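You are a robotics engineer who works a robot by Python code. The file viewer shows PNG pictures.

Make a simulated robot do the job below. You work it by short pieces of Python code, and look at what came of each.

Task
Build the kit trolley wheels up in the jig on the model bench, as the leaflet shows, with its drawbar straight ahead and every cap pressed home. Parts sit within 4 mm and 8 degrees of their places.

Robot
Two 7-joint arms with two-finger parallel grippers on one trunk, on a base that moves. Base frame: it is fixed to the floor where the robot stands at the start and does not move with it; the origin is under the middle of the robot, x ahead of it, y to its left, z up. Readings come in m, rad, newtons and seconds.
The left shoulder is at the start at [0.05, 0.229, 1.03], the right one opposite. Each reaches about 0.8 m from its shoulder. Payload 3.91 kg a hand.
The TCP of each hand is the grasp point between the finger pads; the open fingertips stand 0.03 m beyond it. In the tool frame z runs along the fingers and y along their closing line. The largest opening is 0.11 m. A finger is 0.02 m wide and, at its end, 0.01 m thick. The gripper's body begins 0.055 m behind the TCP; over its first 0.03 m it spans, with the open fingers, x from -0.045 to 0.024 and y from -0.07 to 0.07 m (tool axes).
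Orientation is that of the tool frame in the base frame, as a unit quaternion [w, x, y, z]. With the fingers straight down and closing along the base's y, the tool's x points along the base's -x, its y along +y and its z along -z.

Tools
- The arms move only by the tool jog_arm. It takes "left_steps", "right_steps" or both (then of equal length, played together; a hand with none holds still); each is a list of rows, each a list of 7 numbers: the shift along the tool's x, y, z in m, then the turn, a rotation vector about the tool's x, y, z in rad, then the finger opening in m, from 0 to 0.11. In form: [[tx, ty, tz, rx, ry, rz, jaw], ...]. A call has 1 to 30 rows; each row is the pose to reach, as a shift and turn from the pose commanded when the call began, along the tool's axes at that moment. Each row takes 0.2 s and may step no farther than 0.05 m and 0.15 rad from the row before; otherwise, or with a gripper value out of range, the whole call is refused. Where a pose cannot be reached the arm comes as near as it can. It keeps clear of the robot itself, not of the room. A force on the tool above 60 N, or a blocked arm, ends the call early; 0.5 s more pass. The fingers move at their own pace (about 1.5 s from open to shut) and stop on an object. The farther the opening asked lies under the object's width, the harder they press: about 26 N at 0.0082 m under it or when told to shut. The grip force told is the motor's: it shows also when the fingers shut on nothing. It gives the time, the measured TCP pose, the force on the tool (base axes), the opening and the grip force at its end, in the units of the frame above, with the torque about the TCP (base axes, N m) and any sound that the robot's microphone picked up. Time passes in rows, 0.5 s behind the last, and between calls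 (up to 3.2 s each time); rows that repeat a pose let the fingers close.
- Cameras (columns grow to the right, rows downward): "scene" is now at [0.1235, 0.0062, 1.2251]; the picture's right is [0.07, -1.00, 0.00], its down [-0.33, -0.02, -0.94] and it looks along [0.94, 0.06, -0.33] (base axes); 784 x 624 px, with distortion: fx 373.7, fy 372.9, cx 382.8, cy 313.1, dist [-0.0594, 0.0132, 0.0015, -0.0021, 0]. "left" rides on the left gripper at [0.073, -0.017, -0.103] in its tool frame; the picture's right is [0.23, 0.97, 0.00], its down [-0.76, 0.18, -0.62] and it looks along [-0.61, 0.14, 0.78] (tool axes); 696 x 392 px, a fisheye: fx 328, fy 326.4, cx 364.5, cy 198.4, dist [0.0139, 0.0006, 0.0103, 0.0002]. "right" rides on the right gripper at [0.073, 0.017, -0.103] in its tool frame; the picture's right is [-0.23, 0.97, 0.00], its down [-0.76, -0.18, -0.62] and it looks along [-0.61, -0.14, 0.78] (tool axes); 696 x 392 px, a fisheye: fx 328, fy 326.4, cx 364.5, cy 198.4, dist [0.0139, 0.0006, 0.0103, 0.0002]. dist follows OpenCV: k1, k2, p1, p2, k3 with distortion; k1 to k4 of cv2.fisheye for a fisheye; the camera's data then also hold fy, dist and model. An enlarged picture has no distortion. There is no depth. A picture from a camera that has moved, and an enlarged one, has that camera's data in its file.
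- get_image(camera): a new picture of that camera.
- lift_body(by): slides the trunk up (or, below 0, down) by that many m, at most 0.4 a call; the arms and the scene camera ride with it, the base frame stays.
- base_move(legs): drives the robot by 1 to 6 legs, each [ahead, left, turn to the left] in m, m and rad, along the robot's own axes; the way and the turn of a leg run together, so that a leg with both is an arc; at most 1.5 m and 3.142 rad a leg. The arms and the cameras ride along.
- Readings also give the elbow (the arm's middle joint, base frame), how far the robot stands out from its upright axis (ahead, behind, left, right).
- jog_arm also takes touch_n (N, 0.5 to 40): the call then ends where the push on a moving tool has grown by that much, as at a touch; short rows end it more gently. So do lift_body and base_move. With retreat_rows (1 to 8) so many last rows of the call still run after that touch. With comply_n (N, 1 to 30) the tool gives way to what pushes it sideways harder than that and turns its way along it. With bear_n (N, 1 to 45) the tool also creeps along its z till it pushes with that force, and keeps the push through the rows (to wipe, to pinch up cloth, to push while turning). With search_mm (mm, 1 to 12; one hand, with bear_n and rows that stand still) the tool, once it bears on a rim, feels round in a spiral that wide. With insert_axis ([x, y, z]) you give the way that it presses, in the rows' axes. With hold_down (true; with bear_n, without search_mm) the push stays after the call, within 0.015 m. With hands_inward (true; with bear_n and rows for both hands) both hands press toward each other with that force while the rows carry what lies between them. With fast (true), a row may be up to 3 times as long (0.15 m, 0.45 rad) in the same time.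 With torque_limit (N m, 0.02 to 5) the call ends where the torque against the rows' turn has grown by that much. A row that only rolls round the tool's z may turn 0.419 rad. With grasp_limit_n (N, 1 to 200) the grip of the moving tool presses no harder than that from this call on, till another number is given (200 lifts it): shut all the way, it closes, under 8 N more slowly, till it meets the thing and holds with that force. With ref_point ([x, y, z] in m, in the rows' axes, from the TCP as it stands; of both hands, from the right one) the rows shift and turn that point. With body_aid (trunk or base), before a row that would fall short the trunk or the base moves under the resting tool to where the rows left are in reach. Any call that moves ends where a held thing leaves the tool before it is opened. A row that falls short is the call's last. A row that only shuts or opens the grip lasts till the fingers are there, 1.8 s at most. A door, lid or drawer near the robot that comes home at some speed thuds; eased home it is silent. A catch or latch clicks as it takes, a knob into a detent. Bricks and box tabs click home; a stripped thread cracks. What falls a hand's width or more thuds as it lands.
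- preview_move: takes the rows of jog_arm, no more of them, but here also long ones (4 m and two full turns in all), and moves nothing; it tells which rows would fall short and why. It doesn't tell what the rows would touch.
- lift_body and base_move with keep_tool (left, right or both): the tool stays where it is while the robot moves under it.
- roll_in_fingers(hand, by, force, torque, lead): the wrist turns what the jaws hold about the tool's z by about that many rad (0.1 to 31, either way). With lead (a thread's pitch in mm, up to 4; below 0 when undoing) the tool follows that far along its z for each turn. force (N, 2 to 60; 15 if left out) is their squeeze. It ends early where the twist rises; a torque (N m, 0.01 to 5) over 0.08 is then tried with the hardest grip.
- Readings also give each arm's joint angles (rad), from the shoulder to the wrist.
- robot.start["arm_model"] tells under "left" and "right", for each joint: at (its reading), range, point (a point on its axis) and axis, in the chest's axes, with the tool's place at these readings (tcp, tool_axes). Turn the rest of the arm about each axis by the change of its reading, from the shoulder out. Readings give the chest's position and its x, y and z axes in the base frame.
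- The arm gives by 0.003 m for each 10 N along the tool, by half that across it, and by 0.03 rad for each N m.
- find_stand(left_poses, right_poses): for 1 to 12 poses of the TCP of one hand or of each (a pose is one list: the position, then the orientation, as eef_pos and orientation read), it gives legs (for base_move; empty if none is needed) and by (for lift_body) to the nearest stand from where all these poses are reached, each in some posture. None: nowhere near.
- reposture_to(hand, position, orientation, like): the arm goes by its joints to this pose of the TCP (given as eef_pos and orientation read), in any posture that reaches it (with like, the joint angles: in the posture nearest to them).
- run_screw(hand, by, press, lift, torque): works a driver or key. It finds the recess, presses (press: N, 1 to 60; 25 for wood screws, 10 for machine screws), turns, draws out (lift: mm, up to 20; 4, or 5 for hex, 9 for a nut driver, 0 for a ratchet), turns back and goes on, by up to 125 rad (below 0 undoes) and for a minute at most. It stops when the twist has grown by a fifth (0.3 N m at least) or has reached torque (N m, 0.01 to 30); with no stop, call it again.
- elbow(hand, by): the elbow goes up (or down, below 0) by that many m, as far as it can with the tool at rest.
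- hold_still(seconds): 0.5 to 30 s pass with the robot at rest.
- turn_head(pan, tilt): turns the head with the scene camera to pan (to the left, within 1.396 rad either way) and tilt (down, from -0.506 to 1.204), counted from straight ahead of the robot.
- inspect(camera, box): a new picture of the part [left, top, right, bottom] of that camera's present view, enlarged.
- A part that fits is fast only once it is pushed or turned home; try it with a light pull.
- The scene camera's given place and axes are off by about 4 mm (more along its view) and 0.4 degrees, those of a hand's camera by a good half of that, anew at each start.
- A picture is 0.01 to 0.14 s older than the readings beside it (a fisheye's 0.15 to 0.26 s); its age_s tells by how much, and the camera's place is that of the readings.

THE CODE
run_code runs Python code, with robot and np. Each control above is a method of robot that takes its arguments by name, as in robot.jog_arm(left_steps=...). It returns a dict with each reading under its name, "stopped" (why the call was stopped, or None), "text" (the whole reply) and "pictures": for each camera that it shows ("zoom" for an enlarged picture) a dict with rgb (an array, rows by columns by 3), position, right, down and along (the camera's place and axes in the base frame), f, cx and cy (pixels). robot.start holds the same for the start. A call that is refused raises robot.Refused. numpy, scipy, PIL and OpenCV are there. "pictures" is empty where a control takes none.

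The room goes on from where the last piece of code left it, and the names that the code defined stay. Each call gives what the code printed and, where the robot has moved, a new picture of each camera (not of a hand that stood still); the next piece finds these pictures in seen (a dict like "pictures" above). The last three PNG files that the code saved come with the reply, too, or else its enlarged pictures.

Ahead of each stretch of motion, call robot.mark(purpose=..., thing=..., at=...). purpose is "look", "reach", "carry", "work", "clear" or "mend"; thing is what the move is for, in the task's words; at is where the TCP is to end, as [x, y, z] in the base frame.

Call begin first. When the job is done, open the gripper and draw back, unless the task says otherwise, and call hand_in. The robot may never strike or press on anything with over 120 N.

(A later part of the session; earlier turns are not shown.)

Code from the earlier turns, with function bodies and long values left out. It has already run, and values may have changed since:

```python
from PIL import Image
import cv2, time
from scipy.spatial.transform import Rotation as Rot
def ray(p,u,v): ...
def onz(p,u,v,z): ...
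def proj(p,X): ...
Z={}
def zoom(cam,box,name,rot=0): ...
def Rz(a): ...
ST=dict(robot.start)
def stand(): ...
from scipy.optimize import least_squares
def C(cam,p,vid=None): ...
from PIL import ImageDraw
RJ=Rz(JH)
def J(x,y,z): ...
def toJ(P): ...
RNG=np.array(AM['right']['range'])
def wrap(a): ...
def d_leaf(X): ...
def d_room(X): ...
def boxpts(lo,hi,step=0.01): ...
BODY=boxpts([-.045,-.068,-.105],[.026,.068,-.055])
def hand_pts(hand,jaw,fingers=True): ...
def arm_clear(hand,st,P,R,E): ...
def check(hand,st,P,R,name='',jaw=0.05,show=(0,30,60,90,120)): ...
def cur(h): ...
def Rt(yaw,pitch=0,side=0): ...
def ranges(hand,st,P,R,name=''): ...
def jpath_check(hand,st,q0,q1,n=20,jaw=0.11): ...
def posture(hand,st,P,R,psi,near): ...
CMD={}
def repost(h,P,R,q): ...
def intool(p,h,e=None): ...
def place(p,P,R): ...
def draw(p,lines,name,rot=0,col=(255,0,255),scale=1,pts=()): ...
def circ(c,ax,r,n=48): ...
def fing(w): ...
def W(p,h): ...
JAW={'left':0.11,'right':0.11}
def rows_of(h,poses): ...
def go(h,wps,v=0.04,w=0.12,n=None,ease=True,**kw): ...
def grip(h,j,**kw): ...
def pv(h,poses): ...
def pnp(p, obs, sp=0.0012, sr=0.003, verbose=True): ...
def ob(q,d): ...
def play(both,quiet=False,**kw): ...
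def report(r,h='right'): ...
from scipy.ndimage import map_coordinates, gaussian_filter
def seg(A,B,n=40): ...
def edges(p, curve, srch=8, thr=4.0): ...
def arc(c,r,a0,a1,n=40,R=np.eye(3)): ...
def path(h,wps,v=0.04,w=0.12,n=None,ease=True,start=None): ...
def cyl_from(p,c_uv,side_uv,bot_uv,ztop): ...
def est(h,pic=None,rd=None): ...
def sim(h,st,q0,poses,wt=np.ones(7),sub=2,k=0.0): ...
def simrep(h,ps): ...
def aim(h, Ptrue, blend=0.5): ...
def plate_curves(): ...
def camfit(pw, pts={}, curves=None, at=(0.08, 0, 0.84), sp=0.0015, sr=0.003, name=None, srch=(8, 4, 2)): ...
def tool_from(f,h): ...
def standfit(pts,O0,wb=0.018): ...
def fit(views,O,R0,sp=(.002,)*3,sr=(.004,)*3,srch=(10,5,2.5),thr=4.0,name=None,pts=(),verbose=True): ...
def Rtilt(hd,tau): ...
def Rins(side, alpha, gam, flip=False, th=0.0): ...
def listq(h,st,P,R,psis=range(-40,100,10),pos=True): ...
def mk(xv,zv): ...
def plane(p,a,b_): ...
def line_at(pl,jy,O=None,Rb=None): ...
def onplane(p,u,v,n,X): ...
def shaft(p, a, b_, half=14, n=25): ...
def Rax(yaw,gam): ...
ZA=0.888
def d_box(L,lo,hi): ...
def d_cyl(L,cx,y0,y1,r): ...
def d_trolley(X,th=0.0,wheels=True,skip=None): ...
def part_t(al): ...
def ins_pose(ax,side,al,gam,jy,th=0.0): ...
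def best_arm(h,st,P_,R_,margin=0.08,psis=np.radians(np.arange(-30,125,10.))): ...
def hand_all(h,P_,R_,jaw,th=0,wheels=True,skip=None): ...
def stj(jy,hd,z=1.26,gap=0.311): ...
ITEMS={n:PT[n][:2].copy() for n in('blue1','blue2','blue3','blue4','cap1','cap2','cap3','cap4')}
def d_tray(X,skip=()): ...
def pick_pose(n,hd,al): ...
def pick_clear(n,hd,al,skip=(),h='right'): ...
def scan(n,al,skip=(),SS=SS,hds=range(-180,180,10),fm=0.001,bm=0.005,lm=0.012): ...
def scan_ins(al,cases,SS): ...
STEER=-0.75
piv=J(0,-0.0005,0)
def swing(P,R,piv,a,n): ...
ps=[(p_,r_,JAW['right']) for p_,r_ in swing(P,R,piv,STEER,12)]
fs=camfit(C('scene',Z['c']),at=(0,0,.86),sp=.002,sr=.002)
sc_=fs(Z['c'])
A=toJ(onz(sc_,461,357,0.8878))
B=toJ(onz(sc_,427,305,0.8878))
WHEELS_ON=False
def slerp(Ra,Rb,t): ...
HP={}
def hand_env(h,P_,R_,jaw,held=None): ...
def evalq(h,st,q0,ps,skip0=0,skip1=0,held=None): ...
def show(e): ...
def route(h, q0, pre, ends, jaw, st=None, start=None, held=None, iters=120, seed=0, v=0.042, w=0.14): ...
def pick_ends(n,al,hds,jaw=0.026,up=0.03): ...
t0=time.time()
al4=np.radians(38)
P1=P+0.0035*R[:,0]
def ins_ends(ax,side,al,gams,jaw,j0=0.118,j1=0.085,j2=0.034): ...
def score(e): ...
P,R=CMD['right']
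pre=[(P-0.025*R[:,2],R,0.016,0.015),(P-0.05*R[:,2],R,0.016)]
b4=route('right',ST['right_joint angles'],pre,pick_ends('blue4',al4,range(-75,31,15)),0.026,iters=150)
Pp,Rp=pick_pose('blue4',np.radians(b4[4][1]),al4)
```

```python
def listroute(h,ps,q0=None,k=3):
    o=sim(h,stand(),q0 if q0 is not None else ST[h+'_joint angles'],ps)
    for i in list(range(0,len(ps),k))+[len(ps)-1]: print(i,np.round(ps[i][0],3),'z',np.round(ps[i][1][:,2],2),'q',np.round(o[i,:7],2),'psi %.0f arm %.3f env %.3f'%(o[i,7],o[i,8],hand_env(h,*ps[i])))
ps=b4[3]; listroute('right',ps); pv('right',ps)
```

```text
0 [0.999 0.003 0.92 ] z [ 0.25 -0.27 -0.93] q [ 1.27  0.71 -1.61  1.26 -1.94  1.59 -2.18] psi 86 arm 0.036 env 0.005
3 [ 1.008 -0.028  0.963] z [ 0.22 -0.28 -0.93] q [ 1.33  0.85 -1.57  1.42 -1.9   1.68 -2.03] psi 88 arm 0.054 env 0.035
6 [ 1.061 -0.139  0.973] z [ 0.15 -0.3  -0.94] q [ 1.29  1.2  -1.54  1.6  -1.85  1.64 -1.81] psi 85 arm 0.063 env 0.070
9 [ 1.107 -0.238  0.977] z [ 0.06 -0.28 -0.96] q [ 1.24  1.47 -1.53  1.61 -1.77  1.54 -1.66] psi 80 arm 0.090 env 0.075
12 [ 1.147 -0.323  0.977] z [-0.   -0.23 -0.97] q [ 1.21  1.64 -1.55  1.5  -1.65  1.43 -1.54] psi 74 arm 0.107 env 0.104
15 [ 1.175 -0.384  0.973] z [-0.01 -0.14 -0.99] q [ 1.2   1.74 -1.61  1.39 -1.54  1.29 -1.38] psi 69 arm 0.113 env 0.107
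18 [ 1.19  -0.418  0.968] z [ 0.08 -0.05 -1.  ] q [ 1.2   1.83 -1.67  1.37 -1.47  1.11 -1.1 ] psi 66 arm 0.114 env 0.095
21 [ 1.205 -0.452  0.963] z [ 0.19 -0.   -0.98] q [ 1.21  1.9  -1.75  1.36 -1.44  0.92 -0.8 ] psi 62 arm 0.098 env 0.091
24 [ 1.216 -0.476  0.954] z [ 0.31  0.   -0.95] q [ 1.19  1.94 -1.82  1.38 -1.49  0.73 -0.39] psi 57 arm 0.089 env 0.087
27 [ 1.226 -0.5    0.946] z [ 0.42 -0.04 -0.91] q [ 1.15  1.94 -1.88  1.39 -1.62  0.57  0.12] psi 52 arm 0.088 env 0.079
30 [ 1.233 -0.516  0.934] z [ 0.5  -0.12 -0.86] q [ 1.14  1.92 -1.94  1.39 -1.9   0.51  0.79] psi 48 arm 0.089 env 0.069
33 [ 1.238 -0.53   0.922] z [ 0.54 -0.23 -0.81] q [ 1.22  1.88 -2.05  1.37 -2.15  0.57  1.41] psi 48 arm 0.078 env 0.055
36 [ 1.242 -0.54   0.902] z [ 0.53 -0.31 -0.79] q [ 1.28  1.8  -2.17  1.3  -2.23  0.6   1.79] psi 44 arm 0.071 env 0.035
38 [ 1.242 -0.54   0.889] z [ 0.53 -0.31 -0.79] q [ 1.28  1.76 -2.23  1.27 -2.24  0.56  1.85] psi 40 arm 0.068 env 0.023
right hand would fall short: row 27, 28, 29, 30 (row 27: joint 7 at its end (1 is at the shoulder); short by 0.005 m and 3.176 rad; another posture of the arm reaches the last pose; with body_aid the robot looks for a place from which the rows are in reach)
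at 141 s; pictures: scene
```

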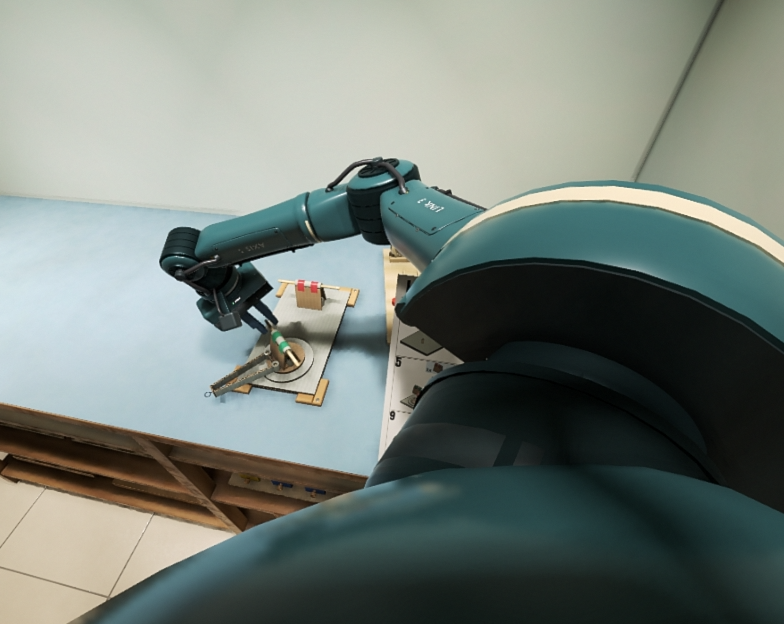

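```python
def rows_of(h,poses):
    P0,R0=CMD[h]; out=[]; prev=np.zeros(3)
    for P,R,j in poses:
        rv=Rot.from_matrix(R0.T@R).as_rotvec(); a_=np.linalg.norm(rv)
        if a_>2.0:
            alt=rv*(1-2*np.pi/a_)
            if np.linalg.norm(alt-prev)<np.linalg.norm(rv-prev): rv=alt
        prev=rv; out.append([float(x) for x in np.r_[R0.T@(P-P0),rv,min(0.11,max(0,j))]])
    return out
pv('right',ps[:20])
robot.mark(purpose='reach',thing='first blue spacer',at=[float(x) for x in Pp])
r=play({'right':ps[:20]})
listroute('right',ps[20:]); pv('right',ps[20:])
```

```text
every row is in reach
right P=[ 1.1948 -0.4311  0.9663] w=0.0251 g=0.0 F=[0.7, 0.2, -0.2] T=[-0.02, -0.03, 0.0] q=[ 1.17  1.85 -1.68  1.36 -1.44  1.03 -1.01] psi=63 armclr=0.111 zc=1.259 cmd=[ 1.1951 -0.4293  0.9663] dP=[-0.3 -1.8 -0. ] dR=[ 0.001  0.003 -0.001]
0 [ 1.2   -0.441  0.965] z [ 0.15 -0.01 -0.99] q [ 1.17  1.88 -1.7   1.37 -1.43  0.97 -0.91] psi 62 arm 0.104 env 0.091
3 [ 1.212 -0.468  0.957] z [ 0.27  0.01 -0.96] q [ 1.16  1.92 -1.78  1.38 -1.45  0.78 -0.54] psi 58 arm 0.093 env 0.090
6 [ 1.223 -0.492  0.949] z [ 0.39 -0.02 -0.92] q [ 1.13  1.94 -1.84  1.39 -1.54  0.61 -0.07] psi 52 arm 0.090 env 0.081
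9 [ 1.231 -0.512  0.939] z [ 0.48 -0.09 -0.87] q [ 1.08  1.93 -1.89  1.39 -1.78  0.5   0.56] psi 47 arm 0.094 env 0.072
12 [ 1.237 -0.526  0.926] z [ 0.53 -0.19 -0.83] q [ 1.14  1.89 -1.98  1.38 -2.08  0.53  1.24] psi 46 arm 0.083 env 0.060
15 [ 1.242 -0.54   0.914] z [ 0.53 -0.31 -0.79] q [ 1.22  1.83 -2.09  1.33 -2.21  0.62  1.76] psi 45 arm 0.075 env 0.047
18 [ 1.242 -0.54   0.889] z [ 0.53 -0.31 -0.79] q [ 1.22  1.76 -2.19  1.27 -2.23  0.55  1.86] psi 39 arm 0.070 env 0.023
18 [ 1.242 -0.54   0.889] z [ 0.53 -0.31 -0.79] q [ 1.22  1.76 -2.19  1.27 -2.23  0.55  1.86] psi 39 arm 0.070 env 0.023
every row is in reach
at 146 s; pictures: scene, right
```

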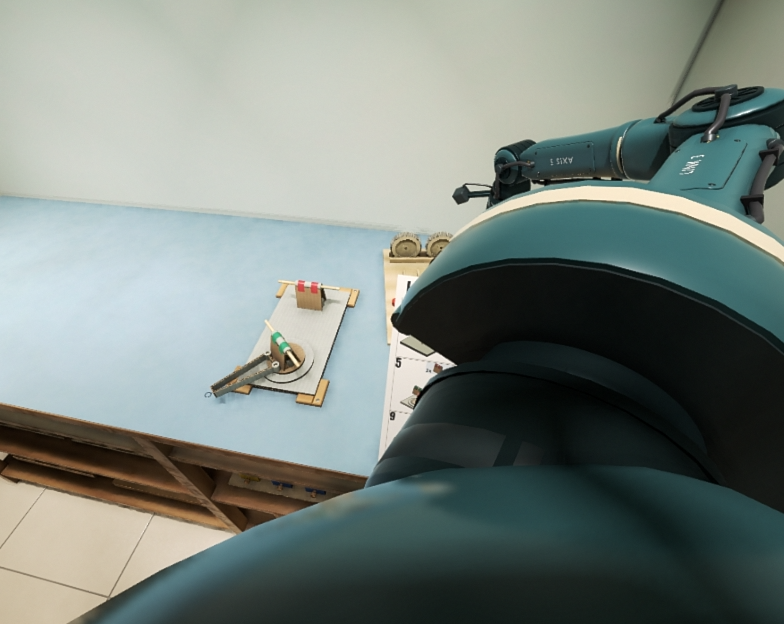

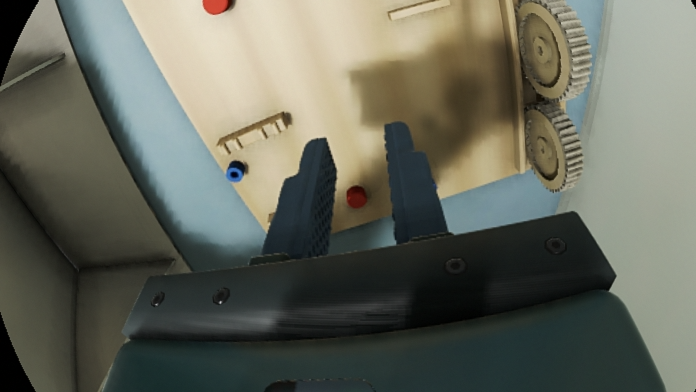

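```python
r=play({'right':ps[20:]})
zoom('right',[300,110,430,240],'a')
```

```text
right P=[ 1.2407 -0.5392  0.8903] w=0.0251 g=0.0 F=[-0.2, 0.2, -0.1] T=[0.03, 0.0, 0.0] q=[ 1.15  1.76 -2.14  1.28 -2.24  0.55  1.88] psi=38 armclr=0.070 zc=1.259 cmd=[ 1.242  -0.5396  0.8894] dP=[-1.3  0.4  0.9] dR=[-0.003 -0.002  0.003]
at 150 s; pictures: scene, right, a.png
```

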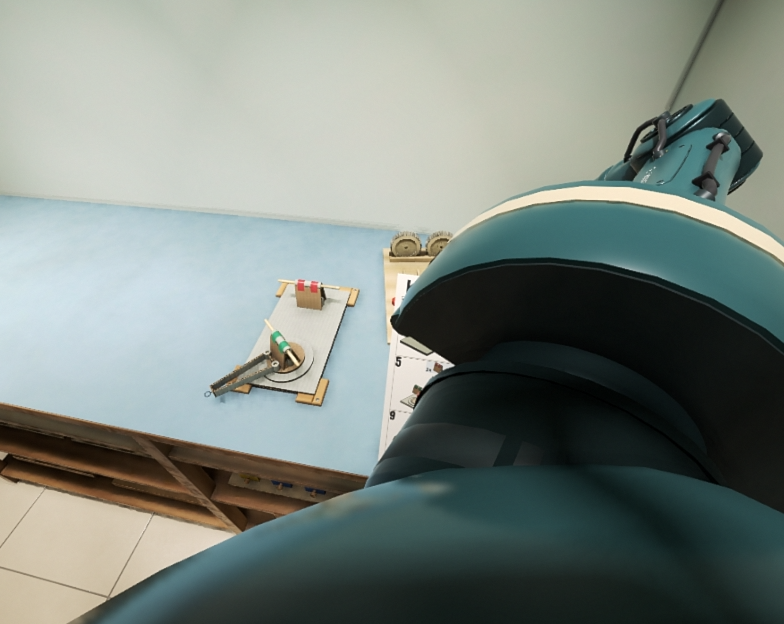

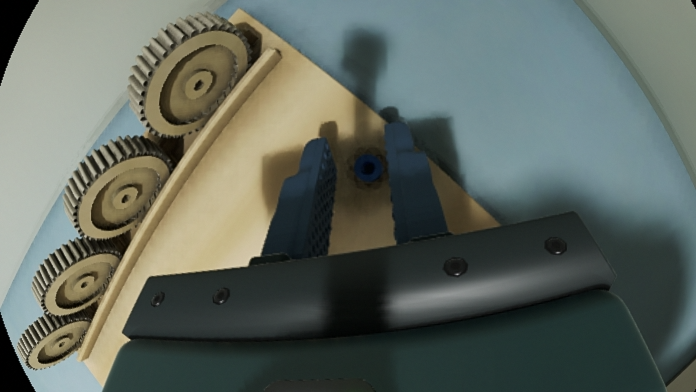

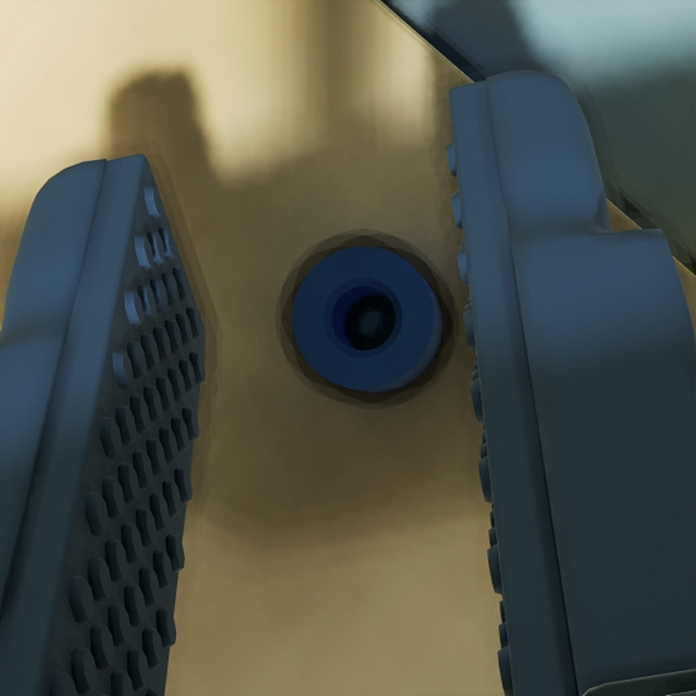

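```python
def do_pick(za,uv,al,jaw_open,close,ztop=0.8408,blend=0.4,lift=0.0003):
    h='right'; pw=W(za,h); Pe,Re=est(h,za); c=onz(pw,*uv,ztop); P,R=CMD[h]; seen[h]=za
    Pg=aim(h,np.array([c[0],c[1],0.8286+0.006+lift])-R@part_t(al)-0.0005*R[:,1],blend); print('part',c,'move',Pg-P)
    r=go(h,[(Pg+[0,0,0.012],R,jaw_open,0.01),(Pg,R,jaw_open,0.005)])
    if ST[h+'_force'][2]>2.5: print('touching the tray'); 
    return r
r=do_pick(Z['a'],(363.5,318),al4,0.025,0.005)
zoom('right',[300,100,430,230],'a')
```

```text
part [ 1.2502 -0.5447  0.8408] move [-0.0001  0.0005 -0.0299]
right P=[ 1.2416 -0.5403  0.8604] w=0.0251 g=0.1 F=[0.3, 0.2, 0.4] T=[0.0, -0.02, -0.02] q=[ 1.09  1.63 -2.24  1.18 -2.25  0.44  2.04] psi=27 armclr=0.065 zc=1.261 cmd=[ 1.242  -0.5391  0.8595] dP=[-0.4 -1.2  0.9] dR=[-0.003 -0.002  0.003]
at 152 s; pictures: scene, right, a.png
```

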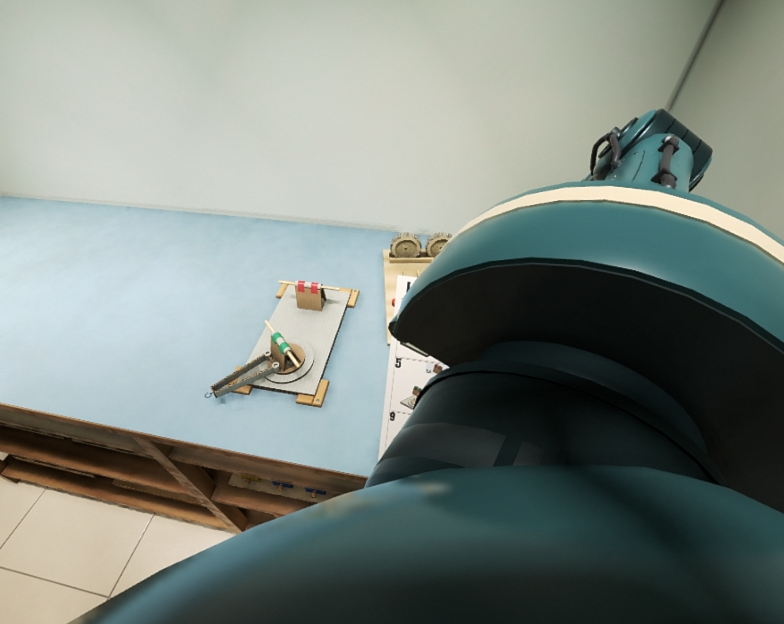

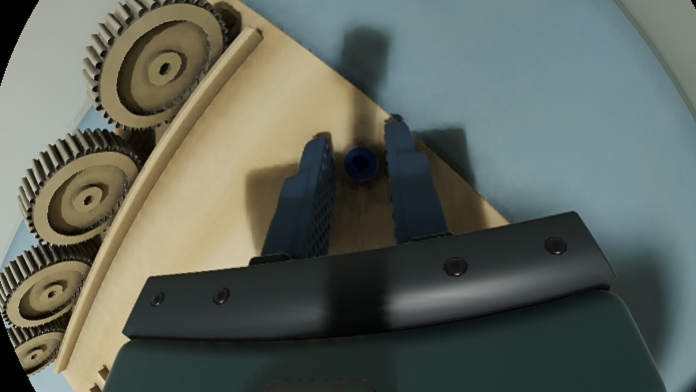

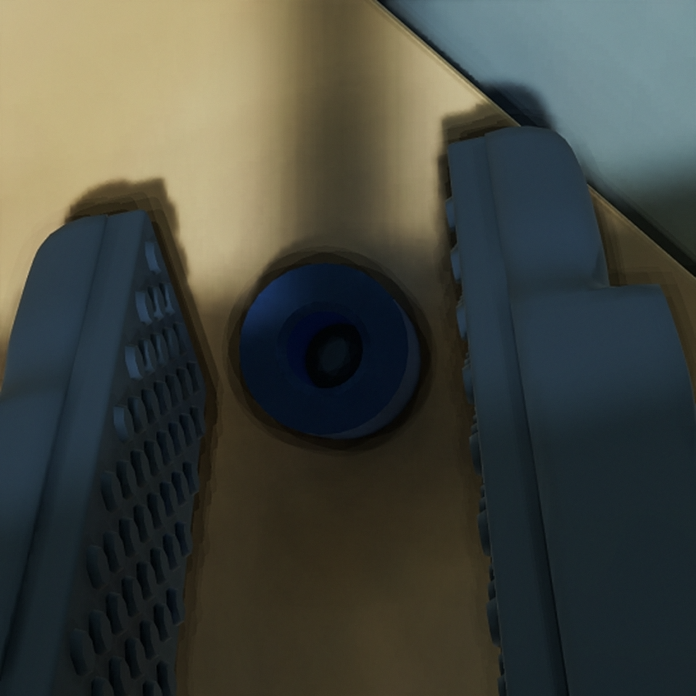

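```python
def face_t(za,uv,rpx_uv,rad,d,h='right'):
    # centre, in the tool frame, of a round face of known radius with normal d
    pt=intool(za,h); o,dr=ray(pt,*uv); X=o+dr*0.15; e=onplane(pt,*rpx_uv,d,X); return o+dr*0.15*rad/np.linalg.norm(e-X)
def d_t(al): return np.array([-np.sin(al),0,np.cos(al)])
c=face_t(Z['a'],(324.5,348.5),(241,348.5),0.00745,d_t(al4)); print(c+0.006*d_t(al4),part_t(al4))
r=grip('right',0.005)
zoom('right',[300,100,430,230],'a')
P,R=CMD['right']; del ITEMS['blue4']
held=boxpts([-.014,-.008,.018],[.002,.008,.035],0.02)
c4=route('right',ST['right_joint angles'],[(P+[0,0,0.025],R,0.005,0.015),(P+[0,0,0.045],R,0.005)],ins_ends('R',-1,al4,(-20,-10,0,10),0.005),0.005,iters=120,held=held)
listroute('right',c4[3]); pv('right',c4[3])
```

```text
[-0.0071  0.0003  0.0269] [-0.0069  0.      0.0261]
right P=[ 1.2416 -0.54    0.8603] w=0.0135 g=23.7 F=[-0.2, -0.7, -0.4] T=[0.02, 0.02, 0.03] q=[ 1.09  1.63 -2.24  1.18 -2.25  0.44  2.04] psi=28 armclr=0.063 zc=1.261 cmd=[ 1.242  -0.5391  0.8595] dP=[-0.4 -0.9  0.8] dR=[-0.003 -0.002  0.003]
route ('R', -1, -10) score 21.2 n=21 arm=0.065 armend=0.065 env=0.045 err=0.0 jm=0.277 jmend=0.297 dq=0.295 psi=46.612 q=[ 1.387  1.31  -2.268  1.23   0.372  0.562  1.229] q4=1.2 q6=0.562
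0 [ 1.242 -0.539  0.867] z [ 0.53 -0.31 -0.79] q [ 1.1   1.66 -2.22  1.2  -2.24  0.46  2.01] psi 30 arm 0.067 env 0.006
3 [ 1.242 -0.514  0.917] z [ 0.45 -0.24 -0.86] q [ 1.17  1.81 -1.99  1.3  -1.94  0.62  1.63] psi 47 arm 0.088 env 0.054
6 [ 1.224 -0.432  0.932] z [ 0.28 -0.01 -0.96] q [ 1.28  1.8  -1.9   1.32 -1.54  0.78  1.54] psi 59 arm 0.098 env 0.066
9 [ 1.2   -0.365  0.93 ] z [ 0.11  0.23 -0.97] q [ 1.37  1.75 -1.94  1.28 -1.17  0.83  1.56] psi 62 arm 0.097 env 0.067
12 [ 1.173 -0.299  0.922] z [-0.01  0.48 -0.88] q [ 1.43  1.69 -2.07  1.27 -0.72  0.78  1.55] psi 58 arm 0.089 env 0.057
15 [ 1.138 -0.225  0.909] z [-0.06  0.71 -0.7 ] q [ 1.44  1.58 -2.25  1.31 -0.07  0.65  1.35] psi 50 arm 0.073 env 0.052
18 [ 1.124 -0.173  0.9  ] z [-0.05  0.79 -0.61] q [ 1.38  1.47 -2.28  1.31  0.32  0.61  1.18] psi 45 arm 0.065 env 0.023
20 [ 1.125 -0.161  0.898] z [-0.05  0.79 -0.61] q [ 1.38  1.43 -2.28  1.29  0.34  0.6   1.18] psi 46 arm 0.065 env 0.010
every row is in reach
at 152 s; pictures: scene, right, a.png
```

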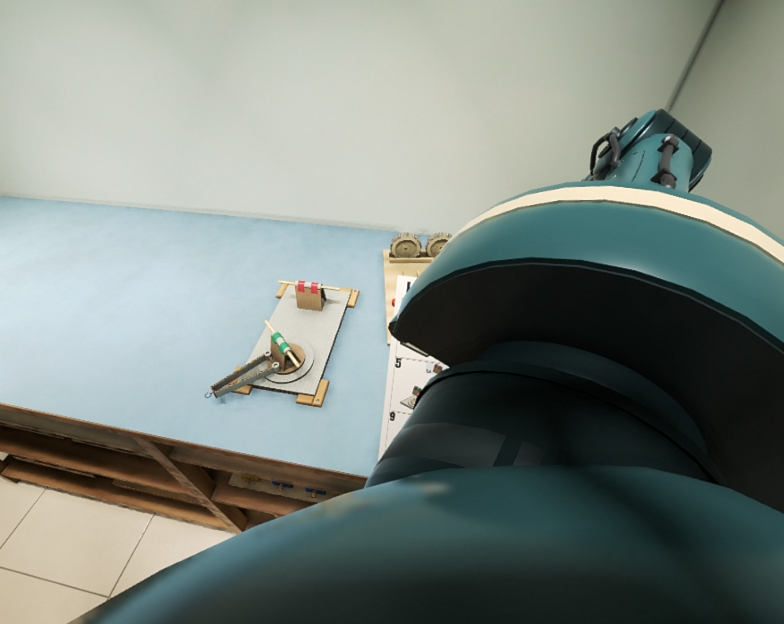

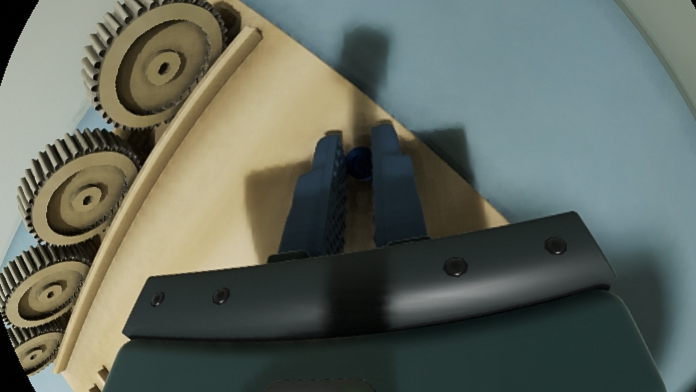

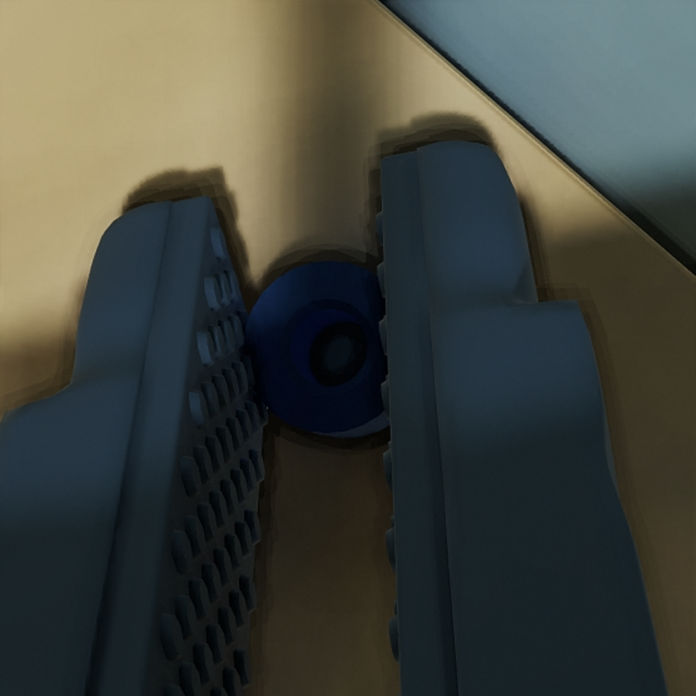

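```python
import inspect as _ins
names=['path','play','go','grip','pv','est','cur','ins_pose','Rins','Rtilt','part_t','d_t','pick_pose','do_pick','face_t','zoom','C','W','intool','onz','onplane','tri','proj','camfit','tool_from','shaft','plane','line_at','aim','route','ins_ends','pick_ends','sim','simrep','hand_all','hand_env','d_leaf','d_trolley','d_tray','J','toJ','stj','leg_to','stand','upd','posture','repost','best_arm']
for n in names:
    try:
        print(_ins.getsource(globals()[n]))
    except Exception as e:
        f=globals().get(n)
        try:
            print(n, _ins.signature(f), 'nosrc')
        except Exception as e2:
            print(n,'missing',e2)
```

```text
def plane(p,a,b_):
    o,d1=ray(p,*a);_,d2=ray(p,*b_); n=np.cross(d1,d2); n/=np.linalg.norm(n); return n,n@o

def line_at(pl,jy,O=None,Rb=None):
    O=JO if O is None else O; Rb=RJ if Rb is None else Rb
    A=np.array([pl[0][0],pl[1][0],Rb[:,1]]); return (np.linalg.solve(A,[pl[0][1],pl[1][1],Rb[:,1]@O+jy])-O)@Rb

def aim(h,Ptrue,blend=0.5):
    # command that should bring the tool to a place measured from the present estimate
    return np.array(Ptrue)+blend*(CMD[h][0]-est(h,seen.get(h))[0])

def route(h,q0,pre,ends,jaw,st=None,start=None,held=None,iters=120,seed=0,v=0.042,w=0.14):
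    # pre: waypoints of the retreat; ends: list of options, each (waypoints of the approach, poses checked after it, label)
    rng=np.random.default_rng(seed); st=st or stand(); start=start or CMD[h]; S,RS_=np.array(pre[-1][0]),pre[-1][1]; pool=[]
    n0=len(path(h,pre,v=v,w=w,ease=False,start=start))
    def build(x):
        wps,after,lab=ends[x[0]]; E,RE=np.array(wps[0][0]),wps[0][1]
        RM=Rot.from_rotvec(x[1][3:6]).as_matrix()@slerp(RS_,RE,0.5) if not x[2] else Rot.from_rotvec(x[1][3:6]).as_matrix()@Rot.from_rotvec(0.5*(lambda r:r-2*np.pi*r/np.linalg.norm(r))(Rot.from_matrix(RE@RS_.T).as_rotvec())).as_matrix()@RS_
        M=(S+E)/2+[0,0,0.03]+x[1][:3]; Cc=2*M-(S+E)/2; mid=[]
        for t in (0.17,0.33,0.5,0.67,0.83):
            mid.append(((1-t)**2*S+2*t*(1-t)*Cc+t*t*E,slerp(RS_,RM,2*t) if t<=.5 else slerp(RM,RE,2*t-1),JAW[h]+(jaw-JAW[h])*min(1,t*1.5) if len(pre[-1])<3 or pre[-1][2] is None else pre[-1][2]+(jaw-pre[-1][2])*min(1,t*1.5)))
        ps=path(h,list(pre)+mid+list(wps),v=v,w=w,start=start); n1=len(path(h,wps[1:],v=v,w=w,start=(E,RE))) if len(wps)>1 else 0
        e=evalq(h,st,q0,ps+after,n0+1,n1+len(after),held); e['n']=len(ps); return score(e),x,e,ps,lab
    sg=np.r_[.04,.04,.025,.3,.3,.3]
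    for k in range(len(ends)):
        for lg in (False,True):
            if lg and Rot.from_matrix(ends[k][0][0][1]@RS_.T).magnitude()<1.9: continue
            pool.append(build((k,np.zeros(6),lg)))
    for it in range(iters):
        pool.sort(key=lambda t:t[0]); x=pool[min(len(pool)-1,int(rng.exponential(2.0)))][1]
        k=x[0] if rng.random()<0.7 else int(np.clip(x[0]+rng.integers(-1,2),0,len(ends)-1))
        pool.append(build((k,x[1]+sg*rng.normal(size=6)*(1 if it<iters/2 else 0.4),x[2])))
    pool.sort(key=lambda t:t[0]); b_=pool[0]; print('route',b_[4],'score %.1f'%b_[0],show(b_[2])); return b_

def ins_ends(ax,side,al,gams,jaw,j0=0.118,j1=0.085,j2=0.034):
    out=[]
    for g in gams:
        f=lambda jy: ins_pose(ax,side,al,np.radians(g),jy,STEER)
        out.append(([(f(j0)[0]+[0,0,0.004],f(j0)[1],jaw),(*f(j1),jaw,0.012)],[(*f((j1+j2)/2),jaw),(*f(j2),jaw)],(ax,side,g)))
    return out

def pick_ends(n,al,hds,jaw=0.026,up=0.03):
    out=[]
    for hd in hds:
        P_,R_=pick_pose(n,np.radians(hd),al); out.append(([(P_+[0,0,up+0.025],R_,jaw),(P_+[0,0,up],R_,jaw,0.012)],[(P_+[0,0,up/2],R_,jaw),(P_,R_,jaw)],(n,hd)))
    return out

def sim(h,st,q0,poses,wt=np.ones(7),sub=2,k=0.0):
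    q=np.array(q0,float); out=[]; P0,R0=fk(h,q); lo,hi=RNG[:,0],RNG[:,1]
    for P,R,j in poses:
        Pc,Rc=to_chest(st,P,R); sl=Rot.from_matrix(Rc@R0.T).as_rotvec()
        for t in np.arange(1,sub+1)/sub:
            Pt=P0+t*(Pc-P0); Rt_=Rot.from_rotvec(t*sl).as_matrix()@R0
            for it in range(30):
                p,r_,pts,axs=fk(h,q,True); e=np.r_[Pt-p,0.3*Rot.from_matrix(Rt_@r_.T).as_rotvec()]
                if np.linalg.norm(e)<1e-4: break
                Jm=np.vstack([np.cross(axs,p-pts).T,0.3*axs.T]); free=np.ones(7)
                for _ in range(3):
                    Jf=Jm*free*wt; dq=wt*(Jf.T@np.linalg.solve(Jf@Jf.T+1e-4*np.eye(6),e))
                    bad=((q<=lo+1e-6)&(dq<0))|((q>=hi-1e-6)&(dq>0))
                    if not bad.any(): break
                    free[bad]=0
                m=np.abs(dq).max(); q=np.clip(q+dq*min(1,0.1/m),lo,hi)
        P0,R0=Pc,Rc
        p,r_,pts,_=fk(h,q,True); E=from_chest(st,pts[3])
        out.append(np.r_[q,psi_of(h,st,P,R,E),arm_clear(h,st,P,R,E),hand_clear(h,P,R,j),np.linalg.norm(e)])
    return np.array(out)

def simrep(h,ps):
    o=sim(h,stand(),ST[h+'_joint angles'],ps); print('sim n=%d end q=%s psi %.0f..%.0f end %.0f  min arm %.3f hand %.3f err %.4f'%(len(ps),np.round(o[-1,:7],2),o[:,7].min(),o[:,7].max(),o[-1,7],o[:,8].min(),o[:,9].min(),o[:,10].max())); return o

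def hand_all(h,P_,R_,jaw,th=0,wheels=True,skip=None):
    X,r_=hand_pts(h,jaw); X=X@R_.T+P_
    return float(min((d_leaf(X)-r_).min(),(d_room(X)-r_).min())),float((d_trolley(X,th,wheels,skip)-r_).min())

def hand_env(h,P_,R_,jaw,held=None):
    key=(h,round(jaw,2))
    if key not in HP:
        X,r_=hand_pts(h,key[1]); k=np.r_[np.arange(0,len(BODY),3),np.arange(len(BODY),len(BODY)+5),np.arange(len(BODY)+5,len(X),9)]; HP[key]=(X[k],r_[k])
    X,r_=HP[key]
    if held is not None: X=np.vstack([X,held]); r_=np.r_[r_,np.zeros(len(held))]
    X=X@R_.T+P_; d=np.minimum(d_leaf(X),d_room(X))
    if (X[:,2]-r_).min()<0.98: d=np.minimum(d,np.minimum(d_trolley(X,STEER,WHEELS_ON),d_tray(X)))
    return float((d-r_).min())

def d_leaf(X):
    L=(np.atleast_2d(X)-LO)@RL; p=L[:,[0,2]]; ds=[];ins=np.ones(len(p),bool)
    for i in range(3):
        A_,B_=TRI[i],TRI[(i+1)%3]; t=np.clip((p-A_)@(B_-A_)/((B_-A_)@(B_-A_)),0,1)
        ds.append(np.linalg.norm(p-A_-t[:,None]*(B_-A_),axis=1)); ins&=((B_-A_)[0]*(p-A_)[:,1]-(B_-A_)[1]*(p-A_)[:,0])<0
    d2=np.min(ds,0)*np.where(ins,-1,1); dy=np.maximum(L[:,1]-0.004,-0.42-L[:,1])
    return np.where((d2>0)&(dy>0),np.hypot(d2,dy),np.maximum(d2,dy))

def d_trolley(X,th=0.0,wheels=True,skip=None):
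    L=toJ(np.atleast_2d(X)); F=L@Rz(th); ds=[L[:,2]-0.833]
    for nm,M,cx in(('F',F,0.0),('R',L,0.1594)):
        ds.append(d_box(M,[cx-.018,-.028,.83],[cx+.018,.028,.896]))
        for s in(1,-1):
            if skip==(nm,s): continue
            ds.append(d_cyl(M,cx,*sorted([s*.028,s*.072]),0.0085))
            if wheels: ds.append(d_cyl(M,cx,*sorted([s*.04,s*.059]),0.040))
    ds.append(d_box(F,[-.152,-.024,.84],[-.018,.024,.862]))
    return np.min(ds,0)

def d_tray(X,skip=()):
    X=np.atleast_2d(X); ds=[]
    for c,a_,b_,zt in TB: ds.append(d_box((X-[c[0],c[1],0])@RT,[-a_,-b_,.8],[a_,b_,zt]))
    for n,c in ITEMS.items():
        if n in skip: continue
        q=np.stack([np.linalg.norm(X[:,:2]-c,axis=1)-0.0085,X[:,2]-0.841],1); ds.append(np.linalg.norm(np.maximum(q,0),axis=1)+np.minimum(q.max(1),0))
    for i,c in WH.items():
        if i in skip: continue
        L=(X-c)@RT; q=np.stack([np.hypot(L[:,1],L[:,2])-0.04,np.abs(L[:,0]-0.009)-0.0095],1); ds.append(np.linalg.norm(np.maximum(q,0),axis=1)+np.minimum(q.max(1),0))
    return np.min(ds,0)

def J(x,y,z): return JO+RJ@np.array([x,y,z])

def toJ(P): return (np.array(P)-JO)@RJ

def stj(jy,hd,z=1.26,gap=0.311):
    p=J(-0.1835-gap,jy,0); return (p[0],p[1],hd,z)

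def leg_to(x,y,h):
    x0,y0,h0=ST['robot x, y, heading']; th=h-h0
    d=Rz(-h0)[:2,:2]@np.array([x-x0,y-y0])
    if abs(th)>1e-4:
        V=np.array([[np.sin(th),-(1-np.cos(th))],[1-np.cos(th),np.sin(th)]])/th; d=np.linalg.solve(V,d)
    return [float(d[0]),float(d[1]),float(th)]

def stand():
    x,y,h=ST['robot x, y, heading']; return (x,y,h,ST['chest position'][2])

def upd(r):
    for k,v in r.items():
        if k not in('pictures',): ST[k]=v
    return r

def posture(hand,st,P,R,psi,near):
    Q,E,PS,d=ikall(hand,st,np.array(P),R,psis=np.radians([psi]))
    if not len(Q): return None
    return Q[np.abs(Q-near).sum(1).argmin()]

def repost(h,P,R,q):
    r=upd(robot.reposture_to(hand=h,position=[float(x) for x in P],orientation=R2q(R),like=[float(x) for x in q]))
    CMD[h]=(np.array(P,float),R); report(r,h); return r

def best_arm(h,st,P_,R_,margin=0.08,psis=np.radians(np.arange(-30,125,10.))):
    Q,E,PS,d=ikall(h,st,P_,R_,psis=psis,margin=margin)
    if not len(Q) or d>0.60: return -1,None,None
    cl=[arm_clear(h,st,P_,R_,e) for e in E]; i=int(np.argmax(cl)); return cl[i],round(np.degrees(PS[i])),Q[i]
at 152 s; pictures: none, as the robot has not moved
```

```python
ps=c4[3]; print(len(ps), ps[0][0], CMD['right'][0], ps[-1][0], toJ(ps[-1][0]+ps[-1][1]@part_t(al4)), al4, JAW)
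ITEMS.pop('blue4',None)
Pf,Rf=ins_pose('R',-1,al4,np.radians(-10),0.034)
robot.mark(purpose='carry',thing='blue spacer onto the rear axle, right end',at=[float(x) for x in Pf])
r=play({'right':ps})
```

```text
21 [ 1.242  -0.5391  0.8667] [ 1.242  -0.5391  0.8595] [ 1.1251 -0.1608  0.8984] [ 0.1594 -0.085   0.888 ] 0.6632251157578453 {'left': 0.11, 'right': 0.005}
right P=[ 1.1243 -0.1582  0.8987] w=0.0135 g=23.2 F=[0.3, -0.3, -0.2] T=[0.02, 0.0, 0.0] q=[ 1.21  1.45 -2.06  1.3   0.24  0.59  1.25] psi=49 armclr=0.062 zc=1.259 cmd=[ 1.1251 -0.1608  0.8984] dP=[-0.8  2.6  0.3] dR=[-0.003  0.002  0.003]
at 157 s; pictures: scene, right
```

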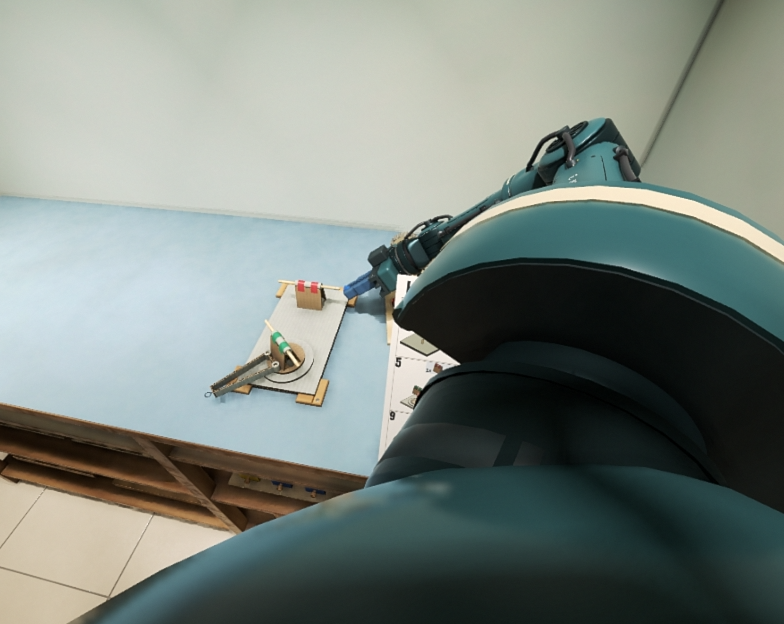

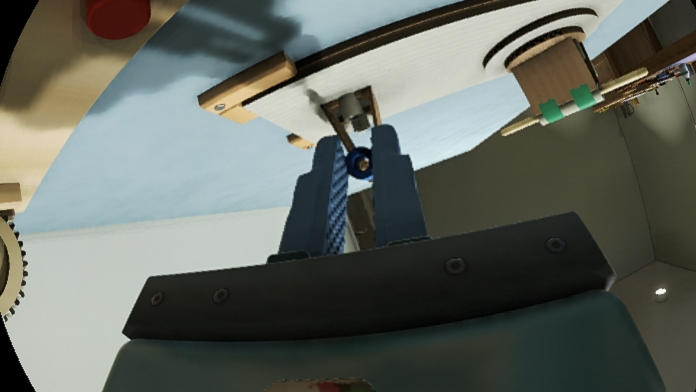

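```python
za=zoom('right',[330,130,394,194],'za'); zs=zoom('scene',[300,255,380,325],'zs'); print(za['rgb'].shape,zs['rgb'].shape)
```

```text
(696, 696, 3) (630, 784, 3)
at 157 s; pictures: za.png, zs.png
```

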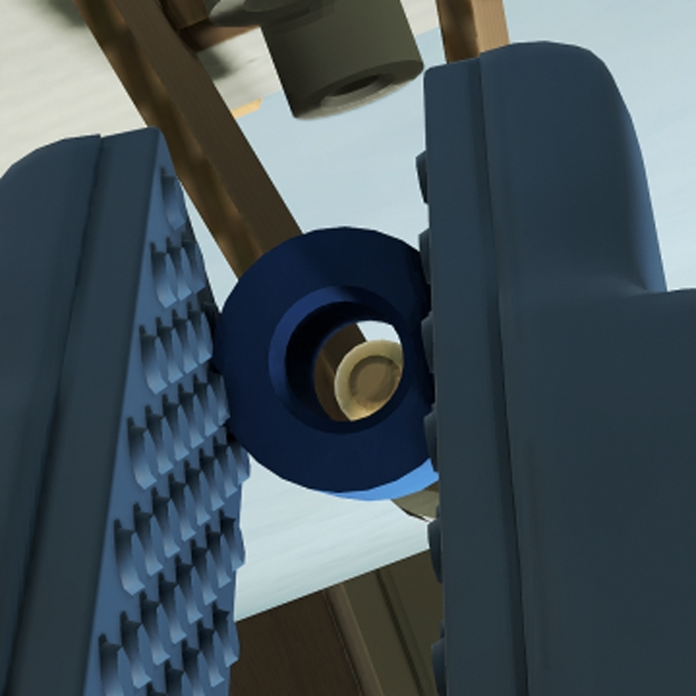

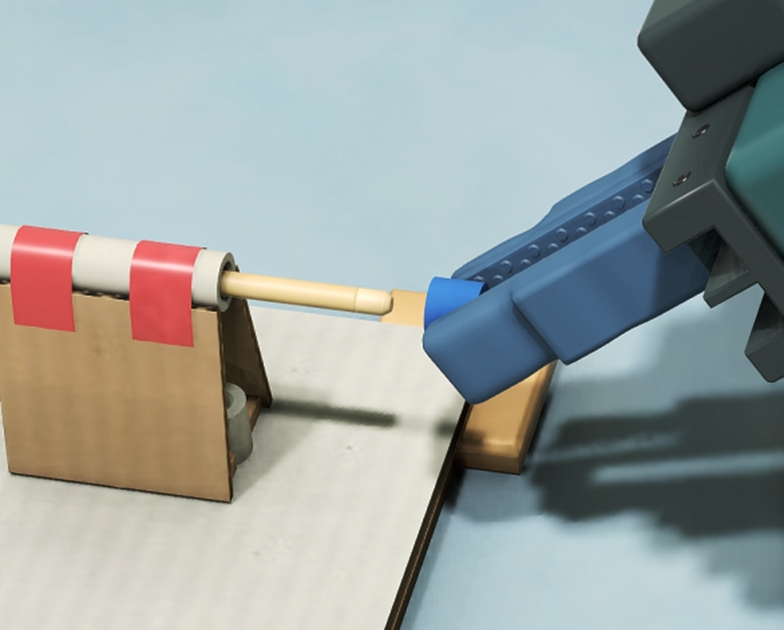

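```python
pt=intool(za,'right'); d=d_t(al4); print('f',za['f'])
c0=np.array([-0.0071,0.0003,0.0269])
def circ(c,d,r,n=60):
    a=np.cross(d,[0,1,0.]) if abs(d[1])<0.9 else np.cross(d,[1.,0,0]); a/=np.linalg.norm(a); b=np.cross(d,a); t=np.linspace(0,2*np.pi,n)
    return c+r*(np.cos(t)[:,None]*a+np.sin(t)[:,None]*b)
def draw(p,pic,curves,name,cols=None):
    im=Image.fromarray(np.clip(255*(pic['rgb']/255.)**0.6,0,255).astype(np.uint8)); dr=ImageDraw.Draw(im)
    for i,c in enumerate(curves):
        for u,v in proj(p,c): dr.ellipse([u-1,v-1,u+1,v+1],fill=(cols[i] if cols else (255,0,255)))
    im.save(name+'.png')
Pe,Re=est('right',za); tipw=J(0.1594,-0.068,ZA); tip_t=(tipw-Pe)@Re; print('tip in tool',tip_t, 'rel', tip_t-c0)
draw(pt,za,[circ(c0-0.006*d,d,.0075),circ(c0-0.006*d,d,.0041),circ(c0-0.0053*d,d,.0034),circ(c0+0.0053*d,d,.0034),circ(c0+0.006*d,d,.0075),circ(tip_t,d,.003)],'o1',[(255,0,255)]*3+[(0,255,0)]*2+[(255,255,0)])
```

```text
f 2596.4
tip in tool [-0.0164 -0.0009  0.0374] rel [-0.0093 -0.0012  0.0105]
at 157 s; pictures: o1.png
```

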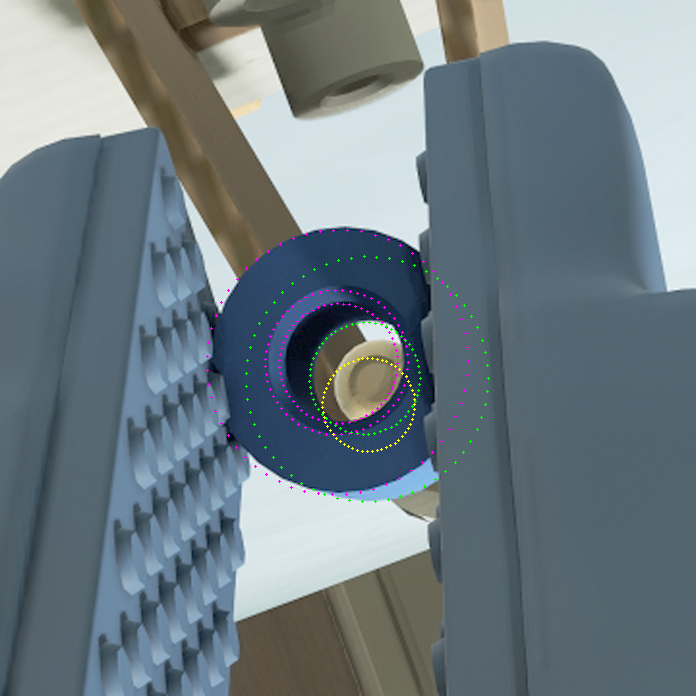

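```python
def fit_circ(p,pic,c,d,r,arcs=None,srch=8,dist_free=False,n=90):
    # refine the centre (across the line of sight) of a circle's edge in the picture
    im=gaussian_filter(255*(pic['rgb'].astype(np.float32)/255.)**0.6,(1.0,1.0,0)); c=np.array(c,float)
    for sr in (srch,4,2.5):
        X=circ(c,d,r,n); uv=proj(p,X); cc=proj(p,c)[0]; nn=uv-cc; nn/=np.linalg.norm(nn,axis=1)[:,None]; ang=np.degrees(np.arctan2(nn[:,1],nn[:,0]))%360
        ok=np.ones(n,bool) if arcs is None else np.any([((ang-a)%360)<=((b-a)%360) for a,b in arcs],0)
        s=np.arange(-sr,sr+.01,.25); E=[]
        for i in np.where(ok)[0]:
            xy=uv[i]+s[:,None]*nn[i]; pr=np.stack([map_coordinates(im[...,k],[xy[:,1],xy[:,0]],order=1,mode='nearest') for k in range(3)],-1)
            g=np.linalg.norm(np.gradient(pr,axis=0),axis=1); E.append(uv[i]+s[g.argmax()]*nn[i])
        E=np.array(E); Xo=X[ok]-c; N=nn[ok]
        f_=least_squares(lambda x:((proj(p,c+1e-3*(x[0]*p['right']+x[1]*p['down'])+Xo*(1+x[2]/100))-E)*N).sum(1),[0,0,0],loss='cauchy',f_scale=0.7)
        c=c+1e-3*(f_.x[0]*p['right']+f_.x[1]*p['down']); r*=1+f_.x[2]/100
    return c,r,float(np.median(np.abs(f_.fun)))
cn,rn,e=fit_circ(pt,za,c0-0.006*d,d,.0075,[(70,300)]); print('near',cn,rn,e,proj(pt,cn))
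cf,rf,e=fit_circ(pt,za,c0+0.0053*d,d,.0034,[(130,310)]); print('far',cf,rf,e,proj(pt,cf))
o,dr_=ray(pt,373,381); Xt=onplane(pt,373,381,d,c0+0.0135*d)
ct,rt,e=fit_circ(pt,za,Xt,d,.0026,[(100,310)],srch=5); print('tip',ct,rt,e,proj(pt,ct))
print('axis',(cf-cn)/np.linalg.norm(cf-cn),d)
off=(ct-cf)-((ct-cf)@d)*d; print('offset tool',off*1000,'jig',(Re@off)@RJ*1000)
fs=camfit(C('scene',zoom('scene',[190,270,370,435],'zj')),name='o2')
ps_=fs(C('scene',zs))
for nm,(u,v) in dict(tip=(393,302),tube=(232,285),sp=(427,305)).items(): print(nm,toJ(onplane(ps_,u,v,RJ[:,0],J(0.1594,0,0))))
print('spacer centre by readings',toJ(Pe+Re@c0), (Re@d)@RJ)
```

```text
near [-0.0033  0.0006  0.0223] 0.007500277084956874 0.2708487624765573 [[340.8547 359.5048]]
far [-0.0101  0.0003  0.0313] 0.0033021780833194887 0.6839096787906023 [[364.6233 373.1684]]
tip [-0.0152  0.      0.0378] 0.0028871073603268828 0.2896405364862916 [[378.0969 384.5852]]
axis [-0.6018 -0.0197  0.7984] [-0.6157  0.      0.788 ]
offset tool [ 0.0019 -0.312   0.0015] jig [ 0.3068  0.0006 -0.0569]
fit [-2.34 -1.58  3.17 -0.09 -4.   -1.26] n 277 med 0.11 in<1px 271 pts []
tip [ 0.1594 -0.0678  0.8869]
tube [ 0.1594 -0.0291  0.8859]
sp [ 0.1594 -0.076   0.8873]
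spacer centre by readings [ 0.1582 -0.082   0.8875] [-0.0026  1.     -0.0031]
at 157 s; pictures: zj.png, o2.png
```

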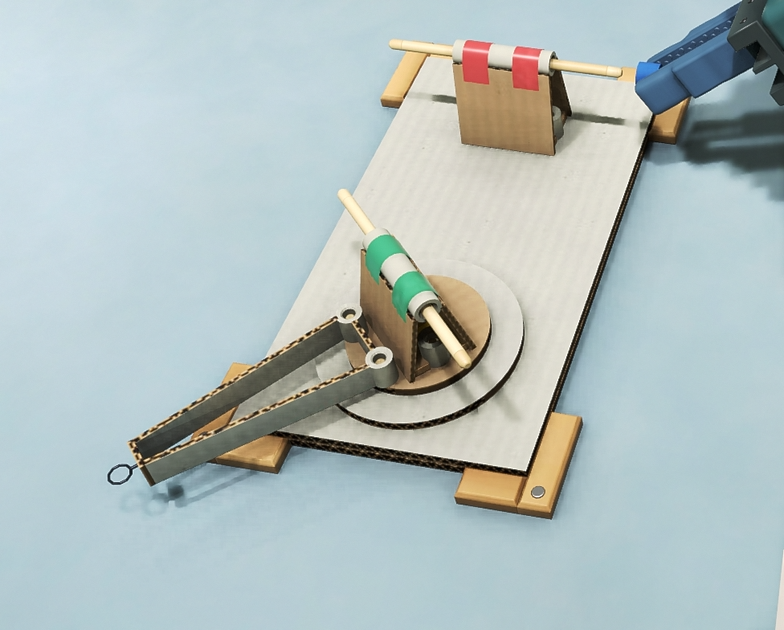

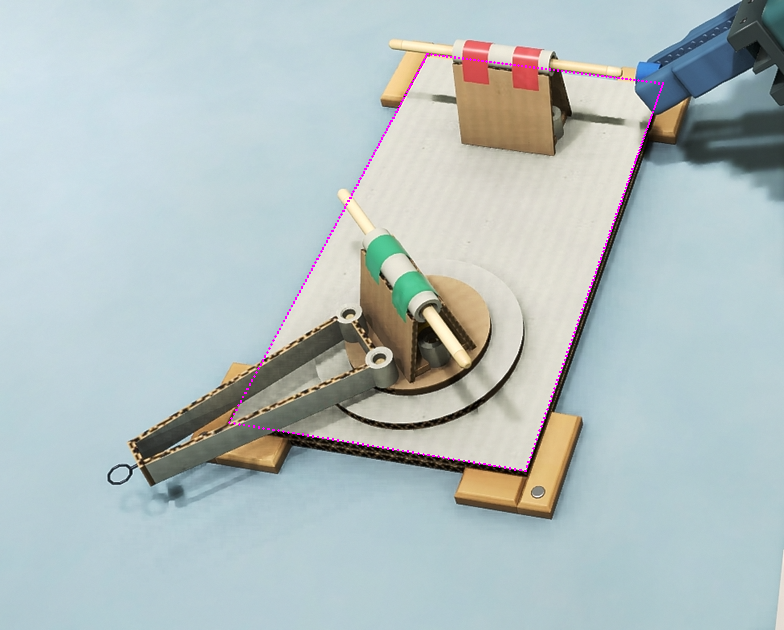

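```python
a_,b_=shaft(zs,(250,287),(350,298),half=20); print([toJ(onplane(ps_,*x,RJ[:,0],J(0.1594,0,0))) for x in (a_,b_)])
zj=Z['zj']; pj=fs(C('scene',zj)); a2,b2=shaft(zj,(405,46),(445,51),half=10); print([toJ(onplane(pj,*x,RJ[:,0],J(0.1594,0,0))) for x in (a2,b2)])
P,R=CMD['right']; ax=RJ[:,1]
P1=P+RJ@np.array([0.0003,0.003,-0.0001]); P2=P1+0.014*ax
r=go('right',[(P1,R,None,0.004),(P2,R,None,0.004)])
zs=zoom('scene',[270,255,370,325],'zs'); za=zoom('right',[330,130,394,194],'za')
```

```text
shaft width [25.2 25.8 25.5] scatter 0.13
[array([ 0.1594, -0.0335,  0.8862]), array([ 0.1594, -0.0575,  0.8862])]
shaft width [ 8.5  9.  10.2] scatter 0.39
[array([0.1594, 0.0581, 0.8873]), array([0.1594, 0.0348, 0.8863])]
right P=[ 1.1268 -0.1446  0.8997] w=0.0135 g=23.6 F=[-0.6, 1.1, -0.5] T=[0.01, -0.03, 0.0] q=[ 1.22  1.42 -2.06  1.27  0.23  0.58  1.28] psi=50 armclr=0.061 zc=1.259 cmd=[ 1.1266 -0.1438  0.8983] dP=[ 0.2 -0.8  1.4] dR=[-0.003  0.002  0.003]
at 159 s; pictures: scene, right, zs.png, za.png
```

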